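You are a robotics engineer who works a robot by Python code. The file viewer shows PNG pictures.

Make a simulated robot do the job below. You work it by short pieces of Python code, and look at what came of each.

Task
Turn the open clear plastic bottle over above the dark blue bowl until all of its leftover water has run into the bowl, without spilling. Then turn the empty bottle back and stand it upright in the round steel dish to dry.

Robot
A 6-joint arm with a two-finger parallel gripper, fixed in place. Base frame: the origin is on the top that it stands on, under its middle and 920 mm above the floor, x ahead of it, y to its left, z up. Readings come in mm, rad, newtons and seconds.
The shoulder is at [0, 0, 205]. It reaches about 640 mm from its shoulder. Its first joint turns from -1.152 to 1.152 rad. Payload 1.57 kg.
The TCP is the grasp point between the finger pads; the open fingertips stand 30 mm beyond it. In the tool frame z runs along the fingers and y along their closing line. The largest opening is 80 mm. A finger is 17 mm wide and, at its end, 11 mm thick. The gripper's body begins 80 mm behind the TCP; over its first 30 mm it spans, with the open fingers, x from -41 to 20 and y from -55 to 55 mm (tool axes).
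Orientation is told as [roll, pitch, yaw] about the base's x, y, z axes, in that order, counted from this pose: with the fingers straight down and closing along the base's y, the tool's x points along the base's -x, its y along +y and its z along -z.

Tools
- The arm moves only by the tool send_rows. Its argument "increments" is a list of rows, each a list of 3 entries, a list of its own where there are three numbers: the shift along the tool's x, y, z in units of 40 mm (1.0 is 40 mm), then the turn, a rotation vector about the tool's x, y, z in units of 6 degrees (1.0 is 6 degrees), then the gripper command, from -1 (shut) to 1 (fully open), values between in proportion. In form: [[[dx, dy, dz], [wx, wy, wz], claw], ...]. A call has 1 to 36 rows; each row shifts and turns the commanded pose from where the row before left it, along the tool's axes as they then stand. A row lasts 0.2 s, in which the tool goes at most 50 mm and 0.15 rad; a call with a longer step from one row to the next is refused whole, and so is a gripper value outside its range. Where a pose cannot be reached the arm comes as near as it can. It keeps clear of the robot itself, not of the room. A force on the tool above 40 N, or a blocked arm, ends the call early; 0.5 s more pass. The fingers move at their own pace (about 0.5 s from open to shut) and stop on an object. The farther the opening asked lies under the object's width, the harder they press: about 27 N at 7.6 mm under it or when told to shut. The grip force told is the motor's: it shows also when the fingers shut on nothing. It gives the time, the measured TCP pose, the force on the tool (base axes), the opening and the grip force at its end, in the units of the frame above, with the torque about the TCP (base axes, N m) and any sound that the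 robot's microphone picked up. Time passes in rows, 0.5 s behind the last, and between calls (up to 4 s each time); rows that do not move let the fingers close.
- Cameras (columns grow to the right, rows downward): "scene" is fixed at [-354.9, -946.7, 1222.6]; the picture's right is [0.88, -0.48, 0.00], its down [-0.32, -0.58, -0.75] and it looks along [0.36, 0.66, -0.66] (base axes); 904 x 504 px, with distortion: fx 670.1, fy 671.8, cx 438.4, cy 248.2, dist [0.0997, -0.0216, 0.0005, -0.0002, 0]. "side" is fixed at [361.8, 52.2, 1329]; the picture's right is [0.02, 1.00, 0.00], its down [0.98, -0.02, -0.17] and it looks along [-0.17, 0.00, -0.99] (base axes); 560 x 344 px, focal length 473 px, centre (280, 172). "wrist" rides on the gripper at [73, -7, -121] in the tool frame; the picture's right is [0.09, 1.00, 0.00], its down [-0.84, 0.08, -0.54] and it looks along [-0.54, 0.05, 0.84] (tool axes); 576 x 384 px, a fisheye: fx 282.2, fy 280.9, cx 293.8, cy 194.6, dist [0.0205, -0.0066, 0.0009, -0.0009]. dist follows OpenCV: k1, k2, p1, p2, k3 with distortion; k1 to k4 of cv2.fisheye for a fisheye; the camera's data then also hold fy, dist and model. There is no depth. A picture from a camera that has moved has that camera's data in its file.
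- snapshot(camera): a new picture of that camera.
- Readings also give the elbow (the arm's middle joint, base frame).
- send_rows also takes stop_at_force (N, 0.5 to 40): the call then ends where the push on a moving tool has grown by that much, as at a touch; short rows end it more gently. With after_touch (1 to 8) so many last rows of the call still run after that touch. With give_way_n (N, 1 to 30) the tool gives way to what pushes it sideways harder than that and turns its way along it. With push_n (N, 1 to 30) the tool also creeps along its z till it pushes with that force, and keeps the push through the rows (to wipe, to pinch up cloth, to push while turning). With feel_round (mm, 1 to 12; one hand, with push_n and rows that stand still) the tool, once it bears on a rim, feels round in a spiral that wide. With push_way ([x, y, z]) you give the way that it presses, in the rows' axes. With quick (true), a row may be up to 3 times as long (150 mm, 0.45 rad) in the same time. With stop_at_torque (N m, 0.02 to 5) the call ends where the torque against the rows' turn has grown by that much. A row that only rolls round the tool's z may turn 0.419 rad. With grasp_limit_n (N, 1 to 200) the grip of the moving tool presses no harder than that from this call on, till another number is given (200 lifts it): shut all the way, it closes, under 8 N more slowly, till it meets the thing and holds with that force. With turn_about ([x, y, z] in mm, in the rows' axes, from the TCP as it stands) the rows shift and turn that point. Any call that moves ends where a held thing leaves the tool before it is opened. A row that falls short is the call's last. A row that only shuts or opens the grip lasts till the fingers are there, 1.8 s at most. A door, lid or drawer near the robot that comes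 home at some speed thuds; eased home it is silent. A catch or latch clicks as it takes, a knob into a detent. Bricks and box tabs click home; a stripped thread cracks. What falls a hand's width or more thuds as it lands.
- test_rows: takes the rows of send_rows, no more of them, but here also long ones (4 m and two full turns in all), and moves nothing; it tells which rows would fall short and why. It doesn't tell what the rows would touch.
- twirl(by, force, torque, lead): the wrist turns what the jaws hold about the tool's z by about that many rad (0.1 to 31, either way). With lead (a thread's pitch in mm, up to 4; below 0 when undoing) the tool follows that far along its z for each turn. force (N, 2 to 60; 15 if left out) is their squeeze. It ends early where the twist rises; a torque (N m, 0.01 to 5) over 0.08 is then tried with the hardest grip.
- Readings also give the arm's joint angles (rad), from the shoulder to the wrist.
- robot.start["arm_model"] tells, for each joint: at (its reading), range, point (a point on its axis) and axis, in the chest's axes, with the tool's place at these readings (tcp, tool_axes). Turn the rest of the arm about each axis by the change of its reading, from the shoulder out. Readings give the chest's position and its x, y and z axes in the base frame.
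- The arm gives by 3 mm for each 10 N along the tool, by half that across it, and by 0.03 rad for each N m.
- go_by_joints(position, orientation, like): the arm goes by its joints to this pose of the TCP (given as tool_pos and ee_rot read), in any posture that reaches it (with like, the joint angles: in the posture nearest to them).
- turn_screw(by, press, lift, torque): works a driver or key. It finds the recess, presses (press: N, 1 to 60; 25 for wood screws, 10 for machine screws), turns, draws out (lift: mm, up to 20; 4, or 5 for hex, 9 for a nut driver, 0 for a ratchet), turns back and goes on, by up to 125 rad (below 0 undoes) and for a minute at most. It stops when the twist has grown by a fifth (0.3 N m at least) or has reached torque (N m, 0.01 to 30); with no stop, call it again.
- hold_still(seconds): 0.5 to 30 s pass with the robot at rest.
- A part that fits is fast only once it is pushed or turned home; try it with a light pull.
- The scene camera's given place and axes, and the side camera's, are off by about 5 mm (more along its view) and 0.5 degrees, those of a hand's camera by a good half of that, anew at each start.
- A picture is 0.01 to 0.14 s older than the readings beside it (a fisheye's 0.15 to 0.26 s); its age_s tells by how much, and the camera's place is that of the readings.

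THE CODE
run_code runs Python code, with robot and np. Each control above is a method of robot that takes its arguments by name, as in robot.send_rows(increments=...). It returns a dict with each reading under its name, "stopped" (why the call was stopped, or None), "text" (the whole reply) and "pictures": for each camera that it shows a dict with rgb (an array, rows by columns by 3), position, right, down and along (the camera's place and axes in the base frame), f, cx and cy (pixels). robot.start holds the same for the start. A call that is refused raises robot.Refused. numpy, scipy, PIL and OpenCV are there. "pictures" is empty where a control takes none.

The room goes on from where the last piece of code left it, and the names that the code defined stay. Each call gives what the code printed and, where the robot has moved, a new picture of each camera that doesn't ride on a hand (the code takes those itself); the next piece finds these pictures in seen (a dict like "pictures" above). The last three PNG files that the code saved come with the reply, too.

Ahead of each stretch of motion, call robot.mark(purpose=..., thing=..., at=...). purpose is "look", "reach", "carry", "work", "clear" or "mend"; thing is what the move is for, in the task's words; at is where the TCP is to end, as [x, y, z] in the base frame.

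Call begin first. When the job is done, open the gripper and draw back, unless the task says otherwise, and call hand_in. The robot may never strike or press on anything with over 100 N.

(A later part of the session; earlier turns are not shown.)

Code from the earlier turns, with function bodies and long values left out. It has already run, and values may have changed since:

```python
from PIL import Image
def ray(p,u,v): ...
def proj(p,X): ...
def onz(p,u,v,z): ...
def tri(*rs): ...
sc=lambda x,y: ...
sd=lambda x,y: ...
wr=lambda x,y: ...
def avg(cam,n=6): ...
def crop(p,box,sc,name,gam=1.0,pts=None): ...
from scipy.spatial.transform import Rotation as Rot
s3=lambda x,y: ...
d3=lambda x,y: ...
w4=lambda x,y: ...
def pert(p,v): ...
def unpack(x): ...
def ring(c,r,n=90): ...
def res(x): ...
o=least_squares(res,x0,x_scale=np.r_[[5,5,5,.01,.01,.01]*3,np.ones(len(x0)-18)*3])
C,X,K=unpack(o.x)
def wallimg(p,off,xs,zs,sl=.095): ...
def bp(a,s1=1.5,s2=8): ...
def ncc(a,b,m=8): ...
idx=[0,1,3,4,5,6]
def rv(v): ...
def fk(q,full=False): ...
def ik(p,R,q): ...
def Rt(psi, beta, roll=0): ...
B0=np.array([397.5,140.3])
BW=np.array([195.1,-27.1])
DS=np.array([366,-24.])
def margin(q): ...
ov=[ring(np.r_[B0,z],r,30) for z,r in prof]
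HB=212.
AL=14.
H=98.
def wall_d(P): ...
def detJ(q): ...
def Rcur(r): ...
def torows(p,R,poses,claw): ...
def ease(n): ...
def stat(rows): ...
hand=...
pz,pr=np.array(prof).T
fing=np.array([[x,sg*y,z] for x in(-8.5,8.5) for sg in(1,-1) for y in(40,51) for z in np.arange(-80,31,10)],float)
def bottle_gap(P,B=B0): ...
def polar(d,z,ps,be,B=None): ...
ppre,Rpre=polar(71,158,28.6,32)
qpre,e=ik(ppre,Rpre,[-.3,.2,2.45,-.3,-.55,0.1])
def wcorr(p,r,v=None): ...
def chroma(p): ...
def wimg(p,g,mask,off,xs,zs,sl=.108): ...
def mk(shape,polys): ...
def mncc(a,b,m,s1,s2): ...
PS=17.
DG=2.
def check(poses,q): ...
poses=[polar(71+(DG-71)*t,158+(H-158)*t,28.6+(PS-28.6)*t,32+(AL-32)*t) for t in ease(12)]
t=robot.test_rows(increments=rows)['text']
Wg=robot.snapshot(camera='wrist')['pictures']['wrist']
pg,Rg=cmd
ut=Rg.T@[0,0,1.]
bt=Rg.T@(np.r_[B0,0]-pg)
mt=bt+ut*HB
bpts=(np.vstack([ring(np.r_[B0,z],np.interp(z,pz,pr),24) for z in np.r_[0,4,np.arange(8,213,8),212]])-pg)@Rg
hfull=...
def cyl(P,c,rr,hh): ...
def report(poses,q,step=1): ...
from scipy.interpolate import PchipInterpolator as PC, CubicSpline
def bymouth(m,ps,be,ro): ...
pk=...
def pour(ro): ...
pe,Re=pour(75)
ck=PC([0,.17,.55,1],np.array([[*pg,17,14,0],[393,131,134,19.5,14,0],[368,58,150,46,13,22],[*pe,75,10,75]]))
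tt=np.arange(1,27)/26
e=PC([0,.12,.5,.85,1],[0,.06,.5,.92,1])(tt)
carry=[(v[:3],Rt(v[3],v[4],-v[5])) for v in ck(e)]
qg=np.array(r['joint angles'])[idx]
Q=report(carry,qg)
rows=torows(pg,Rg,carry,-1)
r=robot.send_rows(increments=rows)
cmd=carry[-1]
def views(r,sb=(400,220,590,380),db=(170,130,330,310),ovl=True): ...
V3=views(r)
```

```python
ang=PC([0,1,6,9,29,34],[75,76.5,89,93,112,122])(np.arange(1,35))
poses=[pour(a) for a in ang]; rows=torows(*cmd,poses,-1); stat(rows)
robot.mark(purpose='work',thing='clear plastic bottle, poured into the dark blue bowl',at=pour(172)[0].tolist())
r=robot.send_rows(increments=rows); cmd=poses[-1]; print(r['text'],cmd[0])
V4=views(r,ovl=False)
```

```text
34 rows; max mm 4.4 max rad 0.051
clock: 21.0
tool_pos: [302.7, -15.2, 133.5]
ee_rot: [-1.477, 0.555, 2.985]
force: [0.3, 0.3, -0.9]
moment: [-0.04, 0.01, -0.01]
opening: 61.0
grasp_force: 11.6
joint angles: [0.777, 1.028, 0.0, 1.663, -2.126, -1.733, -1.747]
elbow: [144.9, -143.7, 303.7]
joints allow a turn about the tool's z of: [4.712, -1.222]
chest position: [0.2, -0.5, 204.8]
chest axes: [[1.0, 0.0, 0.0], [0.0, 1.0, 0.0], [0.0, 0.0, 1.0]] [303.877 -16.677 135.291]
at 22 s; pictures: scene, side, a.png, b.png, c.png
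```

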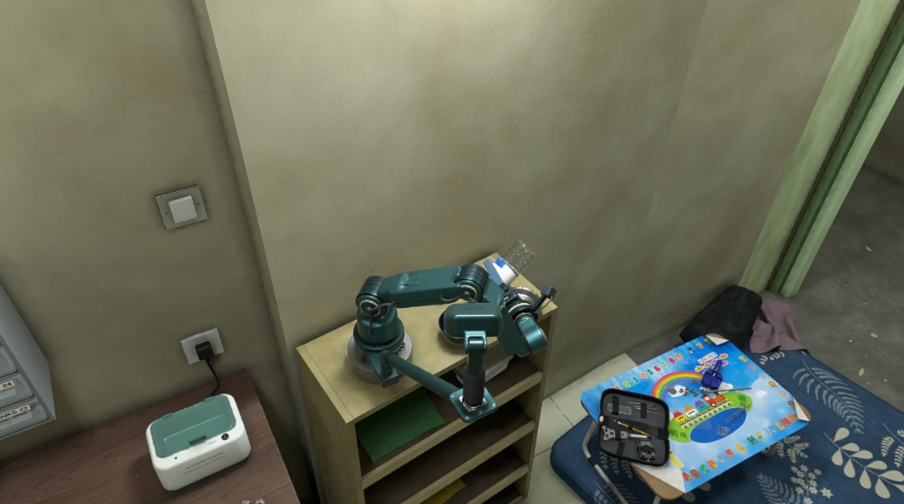

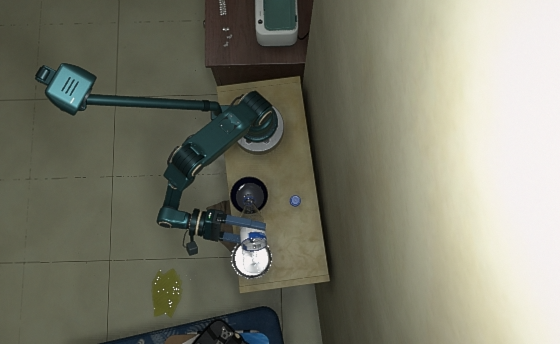

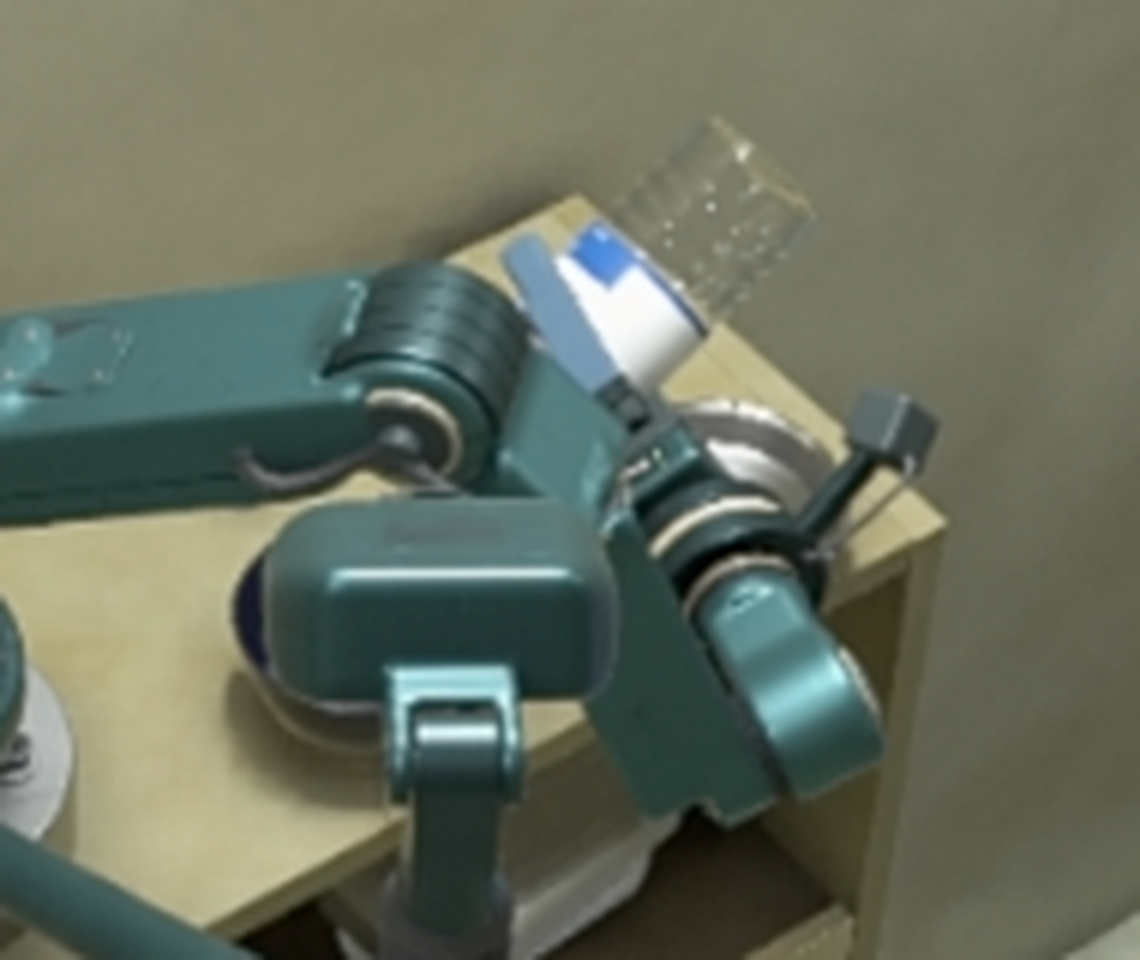

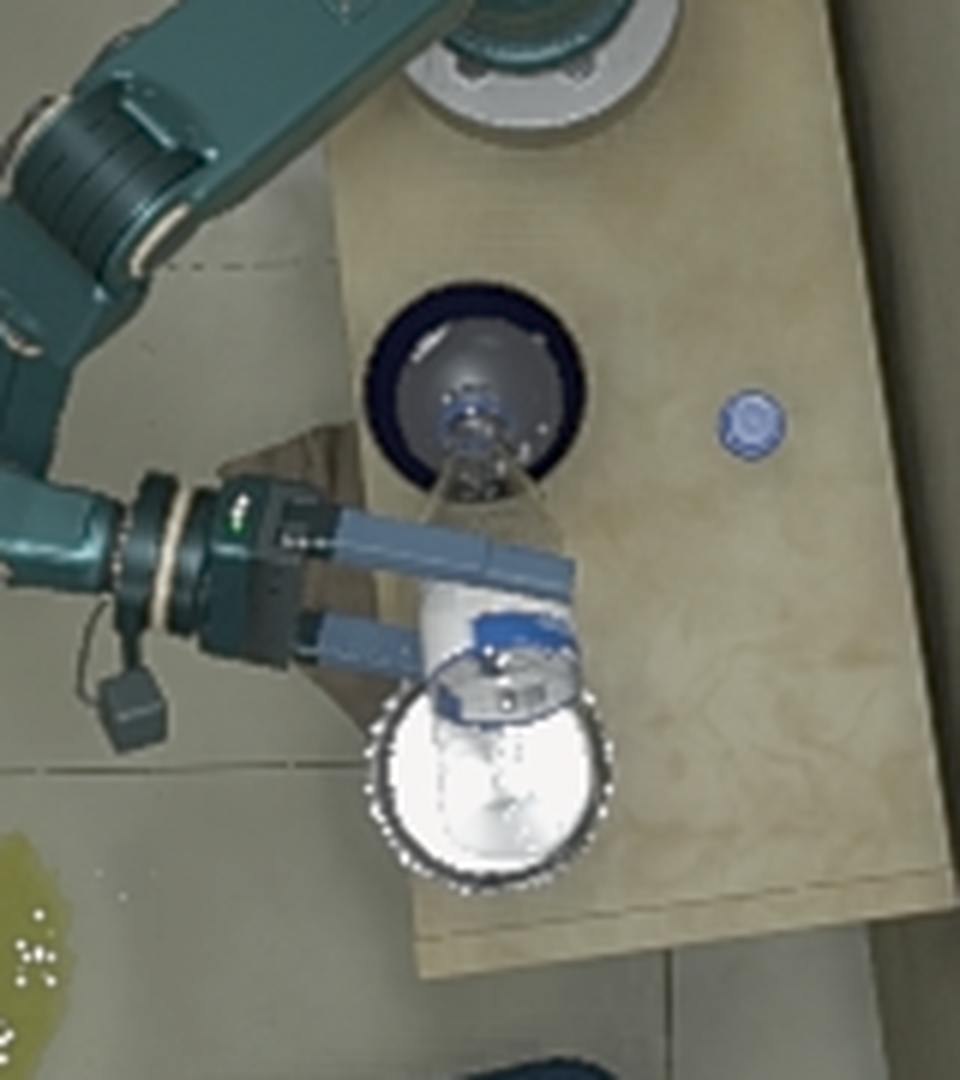

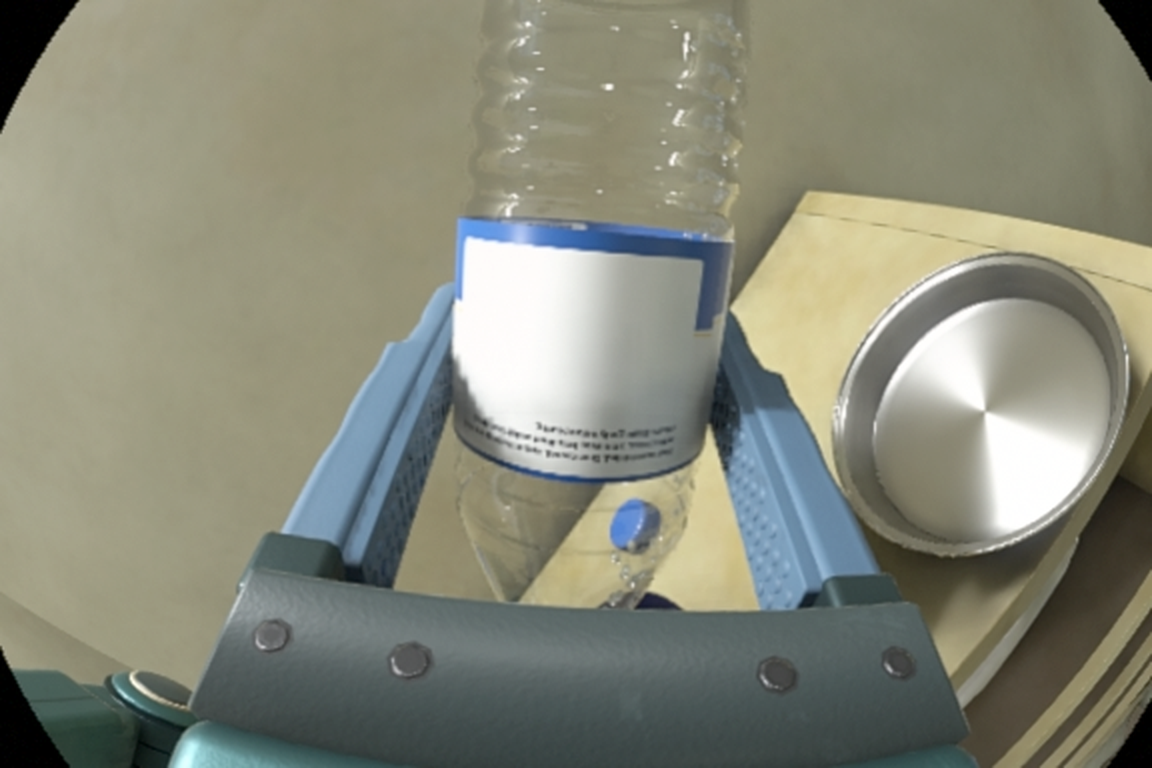

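```python
poses=[pour(122+50*t) for t in ease(15)]; rows=torows(*cmd,poses,-1); stat(rows)
r=robot.send_rows(increments=rows); cmd=poses[-1]; print(r['text'],cmd[0])
Va=[robot.snapshot(camera=c)['pictures'][c] for c in('side','wrist')]
r=robot.hold_still(seconds=3); print(r['text']); r5=r
V5=views(r,ovl=False)
```

```text
15 rows; max mm 10.5 max rad 0.088
clock: 25.4
tool_pos: [215.2, -5.2, 185.3]
ee_rot: [-1.596, 1.429, 2.944]
force: [-1.5, -0.2, -0.4]
moment: [0.0, -0.02, -0.01]
opening: 60.8
grasp_force: 13.1
joint angles: [0.979, 0.754, 0.0, 2.093, -2.354, -1.785, -2.793]
elbow: [95.3, -143.1, 355.6]
joints allow a turn about the tool's z of: [5.76, -0.175]
chest position: [0.2, -0.5, 204.8]
chest axes: [[1.0, 0.0, 0.0], [0.0, 1.0, 0.0], [0.0, 0.0, 1.0]] [215.779  -4.536 186.016]
clock: 28.4
tool_pos: [215.4, -5.3, 185.3]
ee_rot: [-1.592, 1.429, 2.948]
force: [0.3, 0.3, -0.4]
mean force: [0.02, 0.01, -0.19]
moment: [0.0, 0.03, -0.02]
opening: 60.8
grasp_force: 13.3
joint angles: [0.979, 0.756, 0.0, 2.091, -2.354, -1.785, -2.793]
elbow: [95.3, -143.1, 355.6]
chest position: [0.2, -0.5, 204.8]
chest axes: [[1.0, 0.0, 0.0], [0.0, 1.0, 0.0], [0.0, 0.0, 1.0]]
at 28 s; pictures: scene, side, a.png, b.png, c.png
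```

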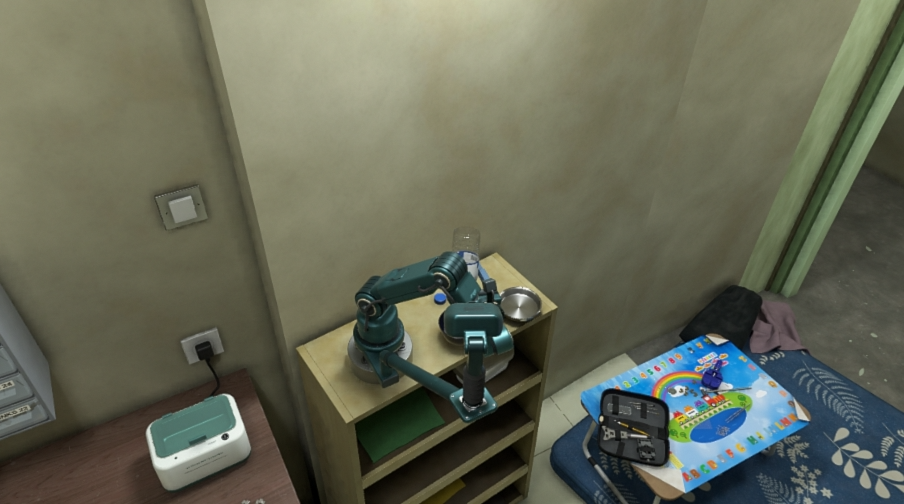

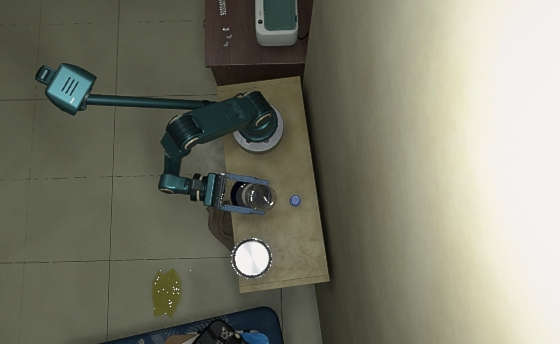

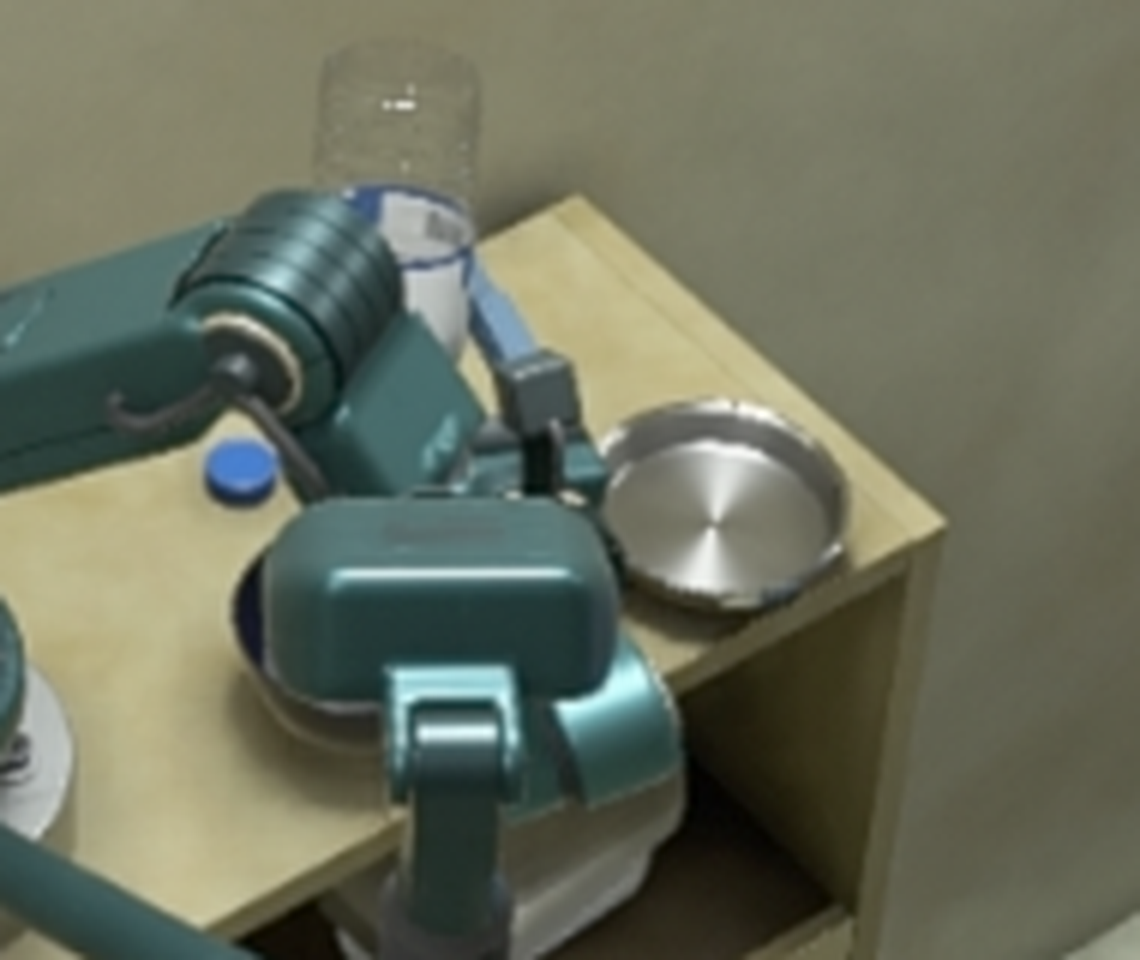

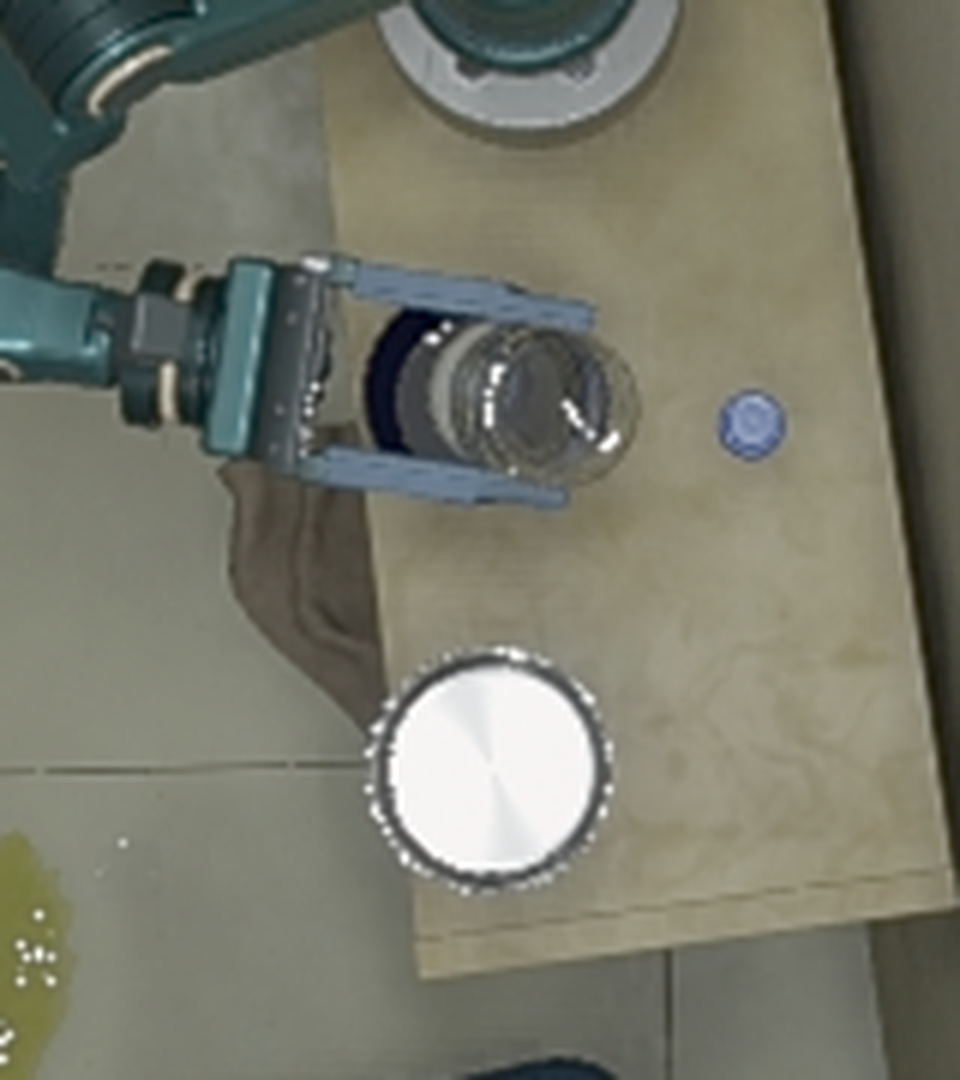

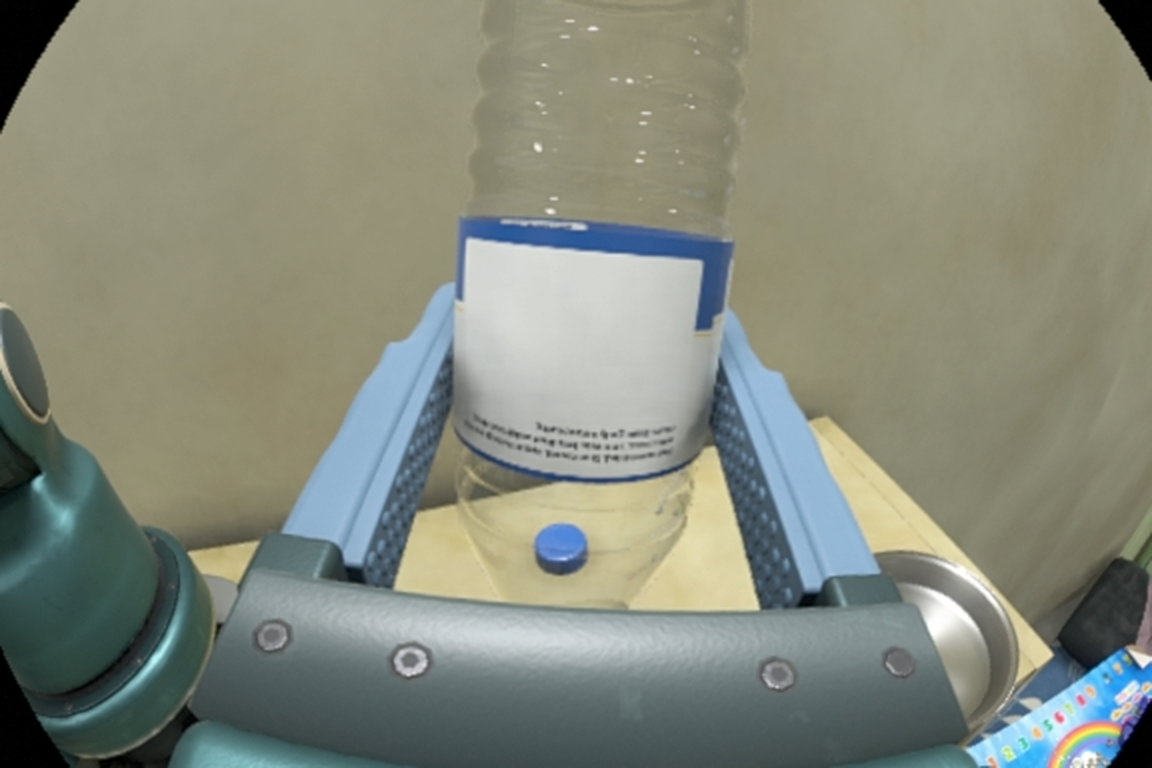

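```python
print(tri(ray(V3[2],*wr(857,141)),ray(V4[2],*wr(986,413)),ray(C['S'],*sc(655,765)),ray(C['D'],*sd(312,648))))
print(tri(ray(V3[2],*wr(857,141)),ray(V4[2],*wr(986,413))))
DS=np.array([366.,-23.5])
Rd=Rt(64,AL); pd=np.r_[DS,0]-Rd@bt; print(pd)
k135=bymouth([200,-27,100],78,3.5,135)[0]; k90=bymouth([211,-27,166],74,8,90)[0]
bk=PC([0,37,82,127,160,172],np.array([[*cmd[0],80,0,172],[*k135,78,3.5,135],[*k90,74,8,90],[352,-28,153,69,12,45],[363.5,-25.8,143,65,13.7,12],[pd[0],pd[1],136,64,14,0]]))
u=PC([0,1,4,22,26,28],[0,1.5,17,151,169,172])(np.arange(1,29))
V=np.vstack([bk(u)]+[bk(172)]*5)
zt=107.
V[22:,2]=PC([21,22,26,30,32],[V[21,2],V[22,2],131,111.5,zt])(np.arange(22,33))
back=[(v[:3],Rt(v[3],v[4],-v[5])) for v in V]
Q=report(back,np.array(r['joint angles'])[idx]); rows=torows(*cmd,back,-1); stat(rows)
print(robot.test_rows(increments=rows)['text'])
now=robot.snapshot(camera='side')['pictures']['side']
Image.fromarray(np.hstack([a['rgb'][165:225,215:290] for a in(Va[0],V5[1],now)])).resize((1575,420),Image.LANCZOS).save('a.png')
```

```text
(array([365.2, -24. ,  11.9]), [np.float64(1.1), np.float64(0.9), np.float64(0.7), np.float64(0.2)])
(array([365.3, -23.8,  12.2]), [np.float64(0.9), np.float64(0.9)])
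[365.123 -25.298  98.   ]
0 tcp [219.  -5. 186.] mouth [197. -27.  76.] tilt 163 bowl 24 dish 111 low 72 wall 133 [ 0.97  0.75  2.08 -2.34 -1.79 -2.76] 0.15
1 tcp [227.  -5. 185.] mouth [197. -27.  77.] tilt 161 bowl 25 dish 110 low 73 wall 136 [ 0.95  0.76  2.05 -2.31 -1.79 -2.67] 0.17
2 tcp [239.  -7. 184.] mouth [199. -27.  79.] tilt 156 bowl 26 dish 109 low 74 wall 140 [ 0.91  0.78  2.01 -2.28 -1.79 -2.54] 0.2
3 tcp [251.  -8. 182.] mouth [200. -27.  82.] tilt 151 bowl 28 dish 109 low 76 wall 144 [ 0.88  0.8   1.96 -2.24 -1.79 -2.41] 0.22
4 tcp [262. -10. 181.] mouth [200. -27.  86.] tilt 145 bowl 31 dish 109 low 79 wall 149 [ 0.86  0.82  1.91 -2.21 -1.79 -2.27] 0.22
5 tcp [273. -11. 179.] mouth [201. -27.  92.] tilt 139 bowl 36 dish 109 low 84 wall 154 [ 0.84  0.84  1.86 -2.18 -1.78 -2.12] 0.22
6 tcp [283. -14. 177.] mouth [200. -27. 100.] tilt 132 bowl 42 dish 107 low 90 wall 157 [ 0.82  0.86  1.81 -2.15 -1.78 -1.97] 0.23
7 tcp [292. -17. 175.] mouth [199. -27. 109.] tilt 125 bowl 50 dish 104 low 98 wall 161 [ 0.81  0.87  1.77 -2.13 -1.77 -1.81] 0.23
8 tcp [300. -21. 172.] mouth [199. -28. 119.] tilt 117 bowl 60 dish 99 low 108 wall 167 [ 0.8   0.89  1.72 -2.12 -1.77 -1.64] 0.24
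9 tcp [307. -26. 169.] mouth [200. -30. 131.] tilt 109 bowl 70 dish 94 low 111 wall 173 [ 0.8   0.91  1.67 -2.1  -1.76 -1.48] 0.25
10 tcp [314. -30. 166.] mouth [203. -30. 144.] tilt 101 bowl 83 dish 90 low 113 wall 180 [ 0.79  0.93  1.63 -2.09 -1.75 -1.31] 0.26
11 tcp [321. -33. 164.] mouth [207. -29. 157.] tilt 93 bowl 86 dish 87 low 113 wall 185 [ 0.79  0.94  1.6  -2.08 -1.74 -1.14] 0.27
12 tcp [327. -33. 162.] mouth [214. -25. 171.] tilt 85 bowl 88 dish 84 low 110 wall 185 [ 0.78  0.95  1.59 -2.06 -1.72 -0.98] 0.29
13 tcp [333. -33. 160.] mouth [222. -21. 186.] tilt 77 bowl 91 dish 82 low 108 wall 184 [ 0.77  0.95  1.58 -2.05 -1.7  -0.83] 0.31
14 tcp [338. -31. 158.] mouth [233. -17. 200.] tilt 69 bowl 95 dish 69 low 95 wall 183 [ 0.75  0.94  1.58 -2.03 -1.67 -0.67] 0.34
15 tcp [343. -30. 157.] mouth [245. -13. 212.] tilt 61 bowl 97 dish 58 low 84 wall 182 [ 0.74  0.94  1.59 -2.01 -1.65 -0.53] 0.36
16 tcp [348. -29. 155.] mouth [258. -10. 224.] tilt 53 bowl 99 dish 49 low 75 wall 181 [ 0.73  0.93  1.6  -2.   -1.62 -0.39] 0.38
17 tcp [351. -28. 153.] mouth [272.  -8. 233.] tilt 46 bowl 100 dish 40 low 66 wall 180 [ 0.73  0.93  1.6  -1.99 -1.6  -0.25] 0.39
18 tcp [354. -28. 152.] mouth [286.  -8. 241.] tilt 39 bowl 100 dish 32 low 58 wall 180 [ 0.72  0.93  1.61 -1.97 -1.58 -0.13] 0.4
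19 tcp [357. -27. 150.] mouth [300.  -8. 247.] tilt 32 bowl 99 dish 26 low 52 wall 178 [ 0.71  0.92  1.63 -1.96 -1.56 -0.01] 0.4
20 tcp [359. -27. 148.] mouth [313.  -9. 251.] tilt 26 bowl 98 dish 22 low 48 wall 175 [ 0.71  0.92  1.64 -1.95 -1.54  0.09] 0.41
21 tcp [361. -26. 146.] mouth [325. -11. 253.] tilt 20 bowl 98 dish 19 low 45 wall 173 [ 0.7   0.92  1.65 -1.94 -1.53  0.18] 0.41
22 tcp [363. -26. 144.] mouth [336. -13. 254.] tilt 15 bowl 98 dish 17 low 43 wall 172 [ 0.7   0.91  1.66 -1.93 -1.51  0.27] 0.42
23 tcp [364. -26. 142.] mouth [346. -16. 254.] tilt 10 bowl 98 dish 15 low 41 wall 170 [ 0.7   0.92  1.67 -1.92 -1.5   0.36] 0.42
24 tcp [364. -26. 139.] mouth [355. -19. 252.] tilt 6 bowl 94 dish 12 low 38 wall 170 [ 0.7   0.92  1.68 -1.91 -1.49  0.42] 0.42
25 tcp [365. -25. 135.] mouth [360. -21. 249.] tilt 3 bowl 90 dish 10 low 36 wall 169 [ 0.7   0.93  1.68 -1.9  -1.48  0.46] 0.42
26 tcp [365. -25. 131.] mouth [364. -23. 245.] tilt 1 bowl 88 dish 7 low 33 wall 169 [ 0.7   0.94  1.68 -1.9  -1.48  0.49] 0.42
27 tcp [365. -25. 126.] mouth [366. -23. 240.] tilt 0 bowl 87 dish 2 low 28 wall 169 [ 0.7   0.95  1.68 -1.9  -1.47  0.49] 0.42
28 tcp [365. -25. 121.] mouth [366. -23. 235.] tilt 0 bowl 86 dish -3 low 23 wall 169 [ 0.7   0.97  1.68 -1.9  -1.47  0.48] 0.42
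29 tcp [365. -25. 115.] mouth [366. -23. 229.] tilt 0 bowl 81 dish -9 low 17 wall 169 [ 0.7   0.99  1.67 -1.9  -1.46  0.47] 0.42
30 tcp [365. -25. 112.] mouth [366. -23. 226.] tilt 0 bowl 78 dish -13 low 13 wall 169 [ 0.7   1.    1.67 -1.89 -1.46  0.46] 0.42
31 tcp [365. -25. 109.] mouth [366. -23. 223.] tilt 0 bowl 76 dish -15 low 11 wall 169 [ 0.7   1.01  1.67 -1.89 -1.46  0.45] 0.42
32 tcp [365. -25. 107.] mouth [366. -23. 221.] tilt 0 bowl 74 dish -17 low 9 wall 169 [ 0.69  1.02  1.67 -1.89 -1.46  0.45] 0.42
33 rows; max mm 12.3 max rad 0.15
every row is in reach
at 28 s; pictures: scene, side, a.png
```

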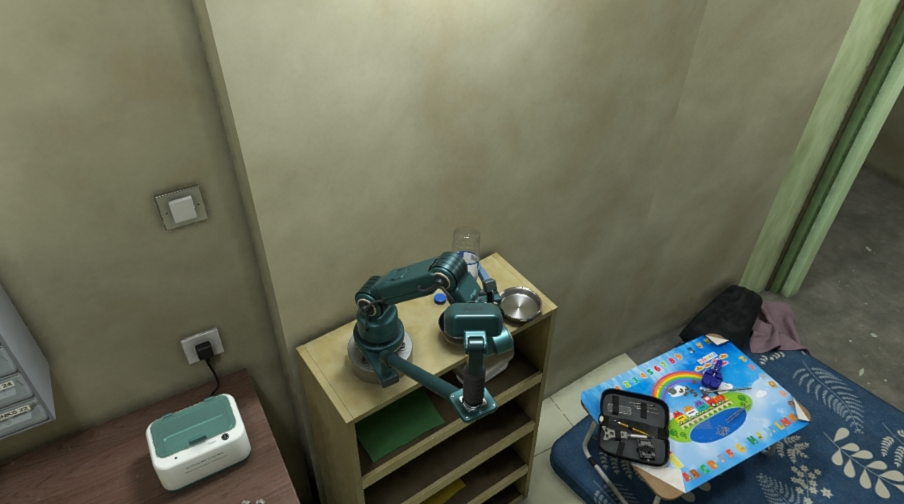

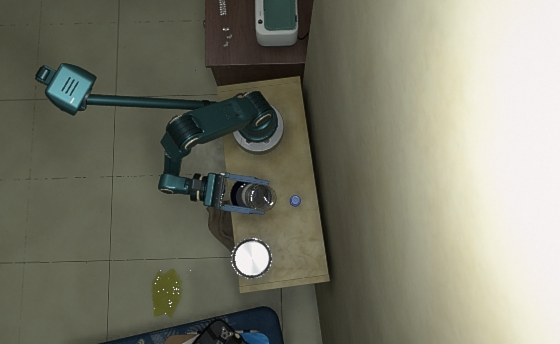

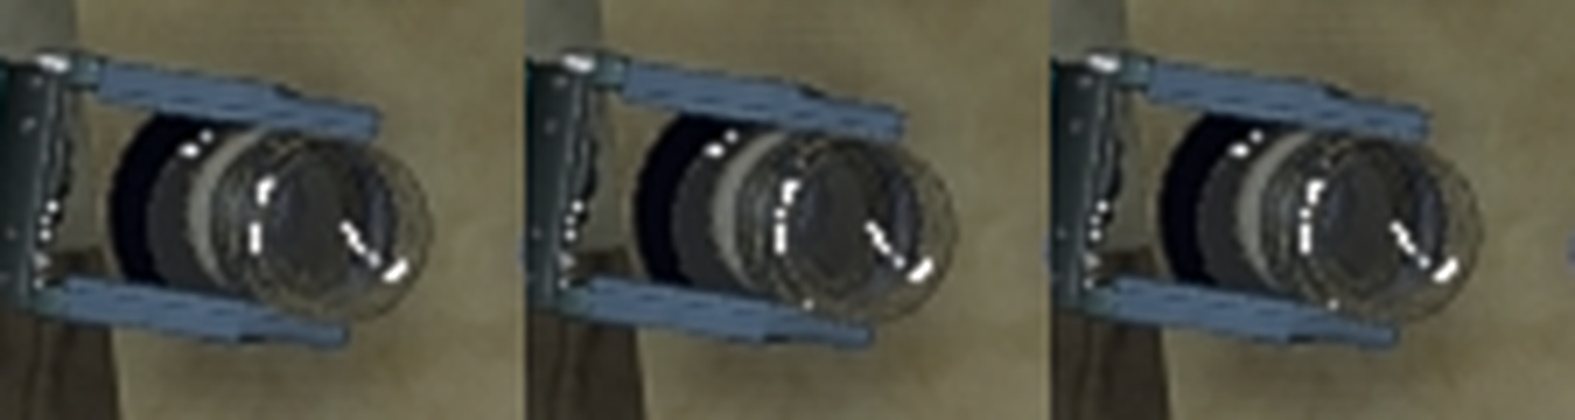

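```python
u=PC([0,1,4,24,28,30],[0,1.5,16,153,169.5,172])(np.arange(1,31))
V=np.vstack([bk(u)]+[bk(172)]*3)
zt=117.
V[24:,2]=PC([23,24,28,31,32],[V[23,2],V[24,2],132,119.5,zt])(np.arange(24,33))
back=[(v[:3],Rt(v[3],v[4],-v[5])) for v in V]
rows=torows(*cmd,back,-1); stat(rows)
robot.mark(purpose='carry',thing='empty bottle, to the round steel dish',at=[pd[0],pd[1],110.])
r=robot.send_rows(increments=rows); cmd=back[-1]; print(r['text'],cmd[0],Rcur(r)@ut)
V6=views(r,sb=(420,210,590,380),ovl=False)
```

```text
33 rows; max mm 11.5 max rad 0.138
clock: 35.4
tool_pos: [364.1, -24.8, 117.7]
ee_rot: [-0.007, -1.328, 1.124]
force: [-0.2, -0.2, -0.6]
moment: [0.0, 0.01, 0.03]
opening: 60.8
grasp_force: 12.9
joint angles: [0.696, 0.984, 0.0, 1.674, -1.895, -1.468, 0.469]
elbow: [153.8, -128.4, 311.0]
joints allow a turn about the tool's z of: [2.443, -3.491]
chest position: [0.2, -0.5, 204.8]
chest axes: [[1.0, 0.0, 0.0], [0.0, 1.0, 0.0], [0.0, 0.0, 1.0]] [365.123 -25.298 117.   ] [-0.002 -0.001  1.   ]
at 35 s; pictures: scene, side, a.png, b.png, c.png
```

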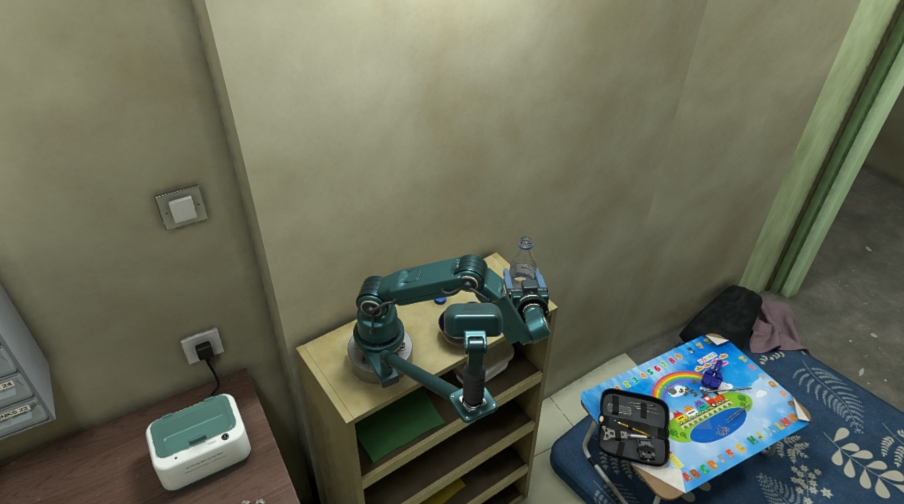

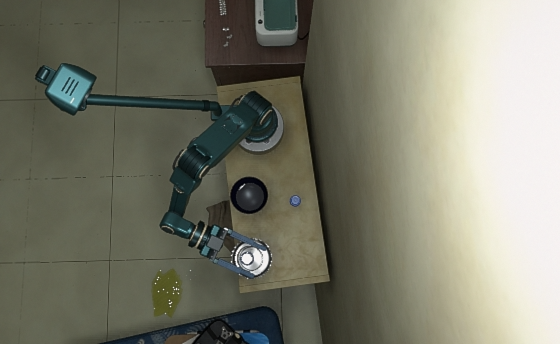

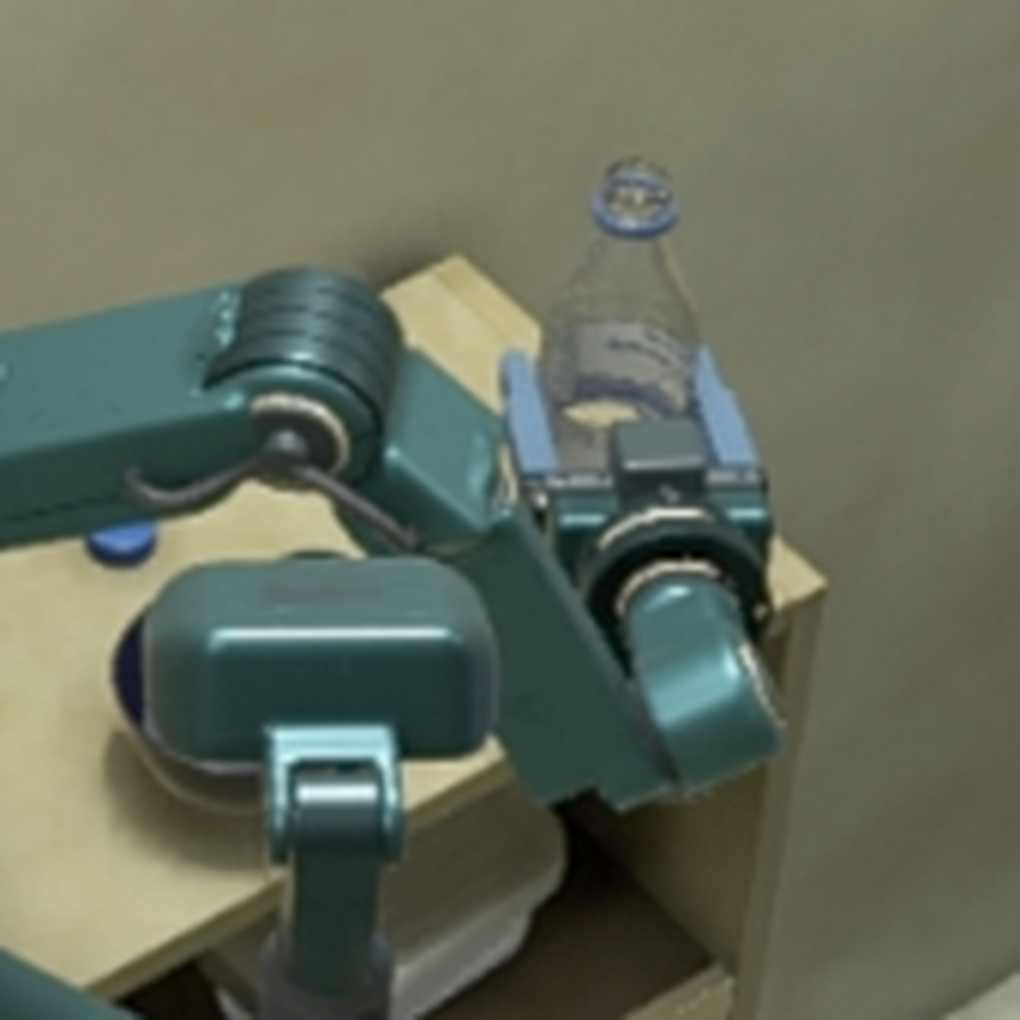

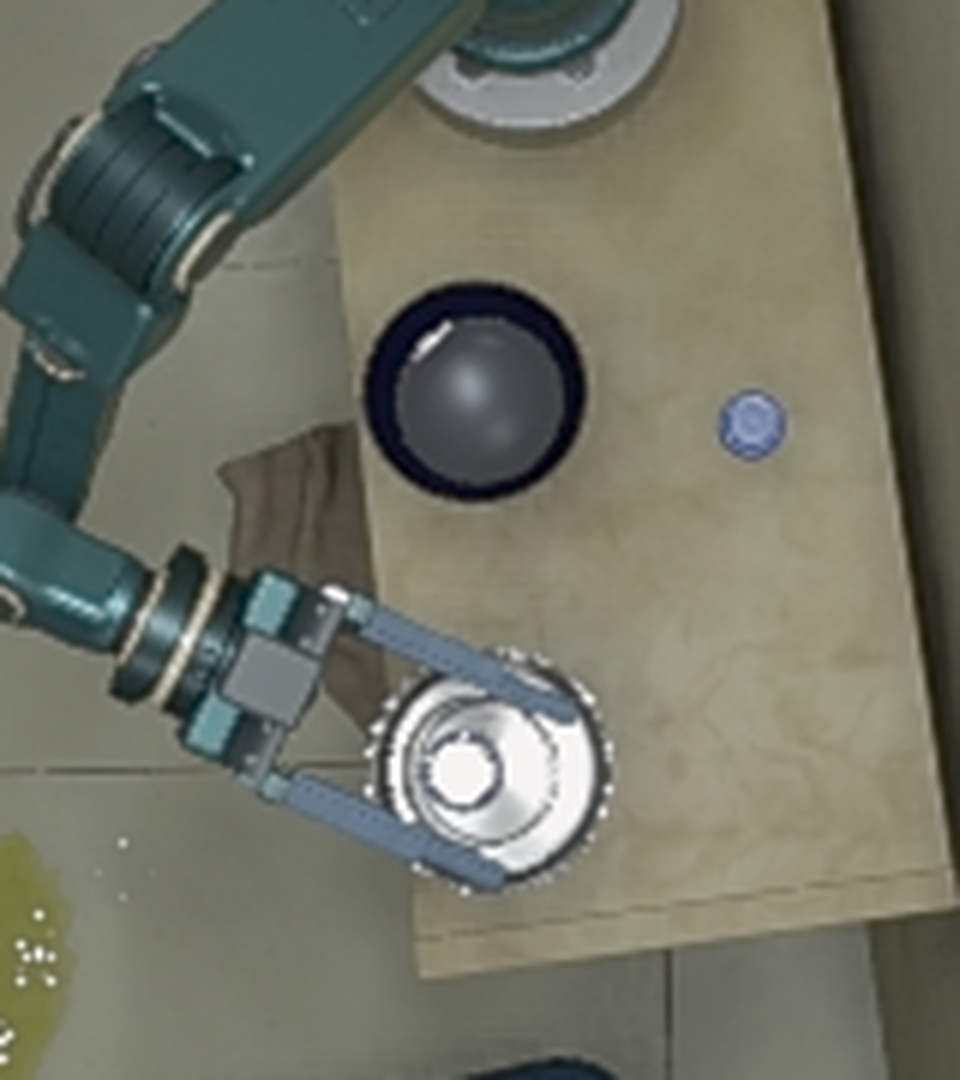

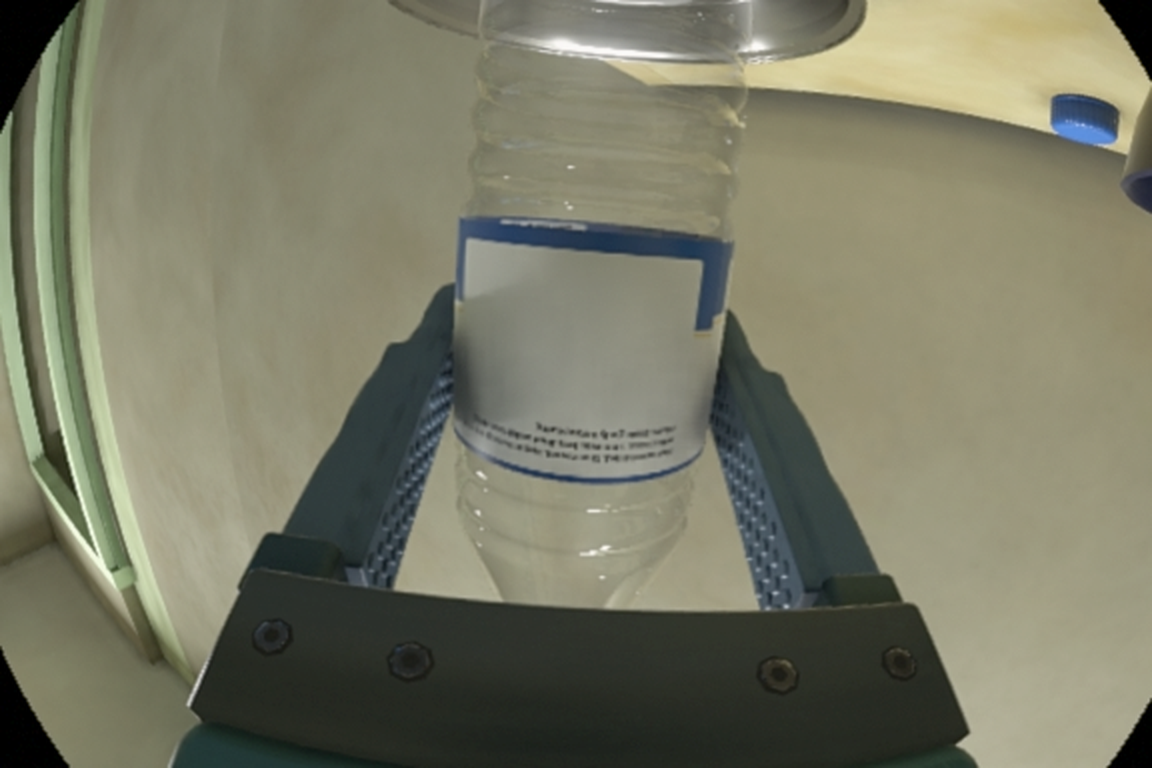

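```python
poses=[(cmd[0]-[0,0,1.25*(i+1)],cmd[1]) for i in range(16)]
r=robot.send_rows(increments=torows(*cmd,poses,-1),stop_at_force=2.5); print(r['text'],Rcur(r)@ut)
crop(robot.snapshot(camera='wrist')['pictures']['wrist'],(0,0,576,384),2,'c.png',.8)
```

```text
clock: 37.3
tool_pos: [365.1, -26.5, 112.1]
ee_rot: [-0.004, -1.33, 1.12]
force: [-0.2, -0.6, 1.6]
moment: [-0.01, 0.02, -0.02]
opening: 60.8
grasp_force: 13.2
joint angles: [0.696, 1.002, 0.0, 1.67, -1.895, -1.463, 0.457]
elbow: [157.7, -129.6, 306.9]
joints allow a turn about the tool's z of: [2.443, -3.316]
chest position: [0.2, -0.5, 204.8]
chest axes: [[1.0, 0.0, 0.0], [0.0, 1.0, 0.0], [0.0, 0.0, 1.0]]
stopped in row 7: the force on the tool changed by as much as was asked; the commanded pose now lies on the row's line, as far along as the tool got [-0.002 -0.003  1.   ]
at 37 s; pictures: scene, side, c.png
```

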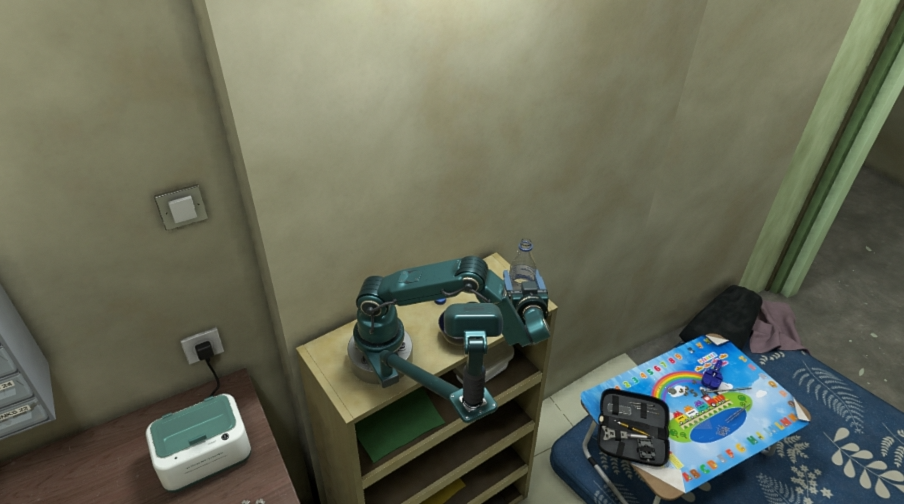

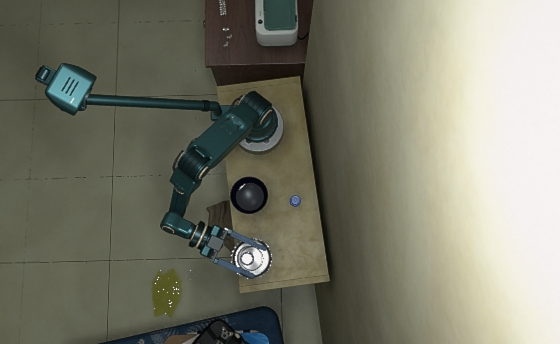

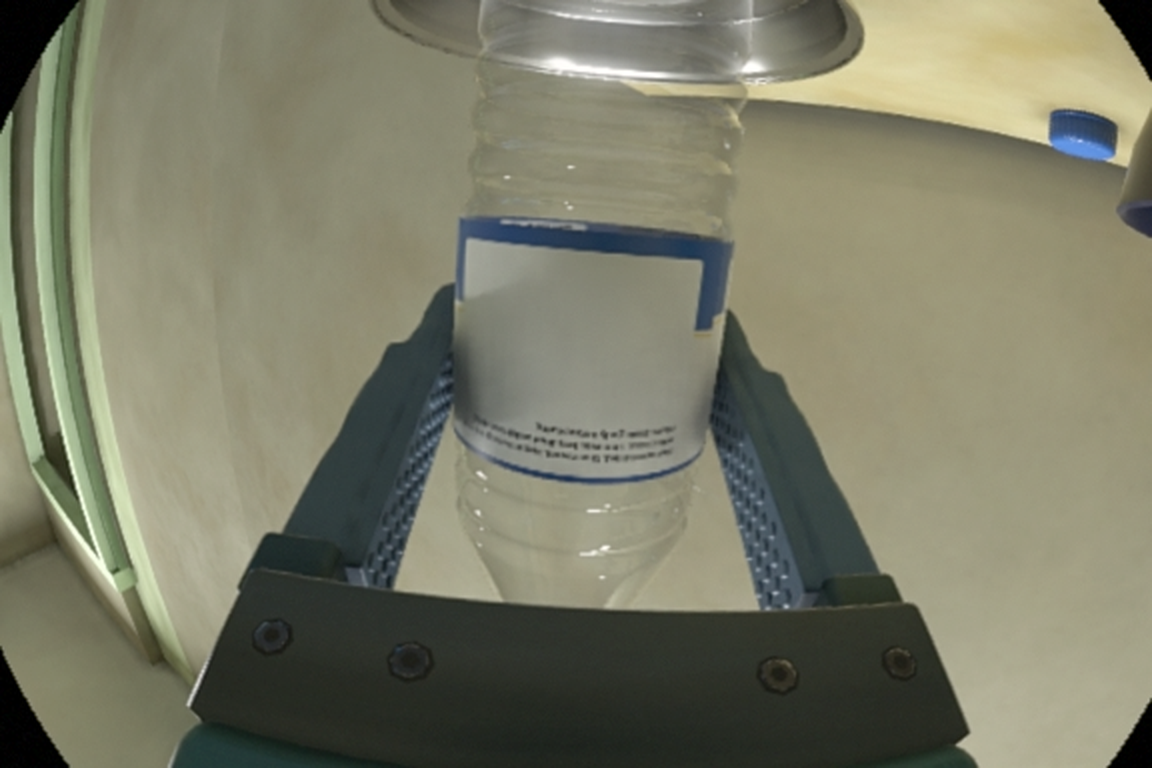

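```python
p=np.array([cmd[0][0],cmd[0][1],111.5]);R=cmd[1]
poses=[(p-R[:,2]*115*t+np.array([0,0,20*t*t]),R) for t in ease(11)]
Q=check(poses,np.array(r['joint angles'])[idx]); print(Q[-1],margin(Q[-1]).min(),min(cyl(a+hand@B.T,BW,52,48) for a,B in poses))
rows=[[[0,0,0],[0,0,0],1]]*2+torows(p,R,poses,1)
t=robot.test_rows(increments=rows)['text']; print(t)
if 'every row' in t:
    robot.mark(purpose='clear',thing='empty bottle in the round steel dish',at=poses[-1][0].tolist())
    r=robot.send_rows(increments=rows); cmd=poses[-1]; print(r['text'])
    V7=views(r,sb=(420,210,590,380),ovl=False)
```

```text
[ 1.002  1.018  1.321 -2.136 -1.768  0.676] 0.11486915659784014 78.57413237158042
every row is in reach
clock: 40.6
tool_pos: [315.0, -125.9, 160.5]
ee_rot: [-0.004, -1.33, 1.12]
force: [0.0, 0.2, 0.7]
moment: [0.03, -0.03, -0.01]
opening: 80.0
grasp_force: 0.2
joint angles: [1.007, 1.019, 0.0, 1.314, -2.138, -1.775, 0.679]
elbow: [108.5, -175.0, 303.8]
joints allow a turn about the tool's z of: [2.269, -3.665]
chest position: [0.2, -0.5, 204.8]
chest axes: [[1.0, 0.0, 0.0], [0.0, 1.0, 0.0], [0.0, 0.0, 1.0]]
at 41 s; pictures: scene, side, a.png, b.png, c.png
```

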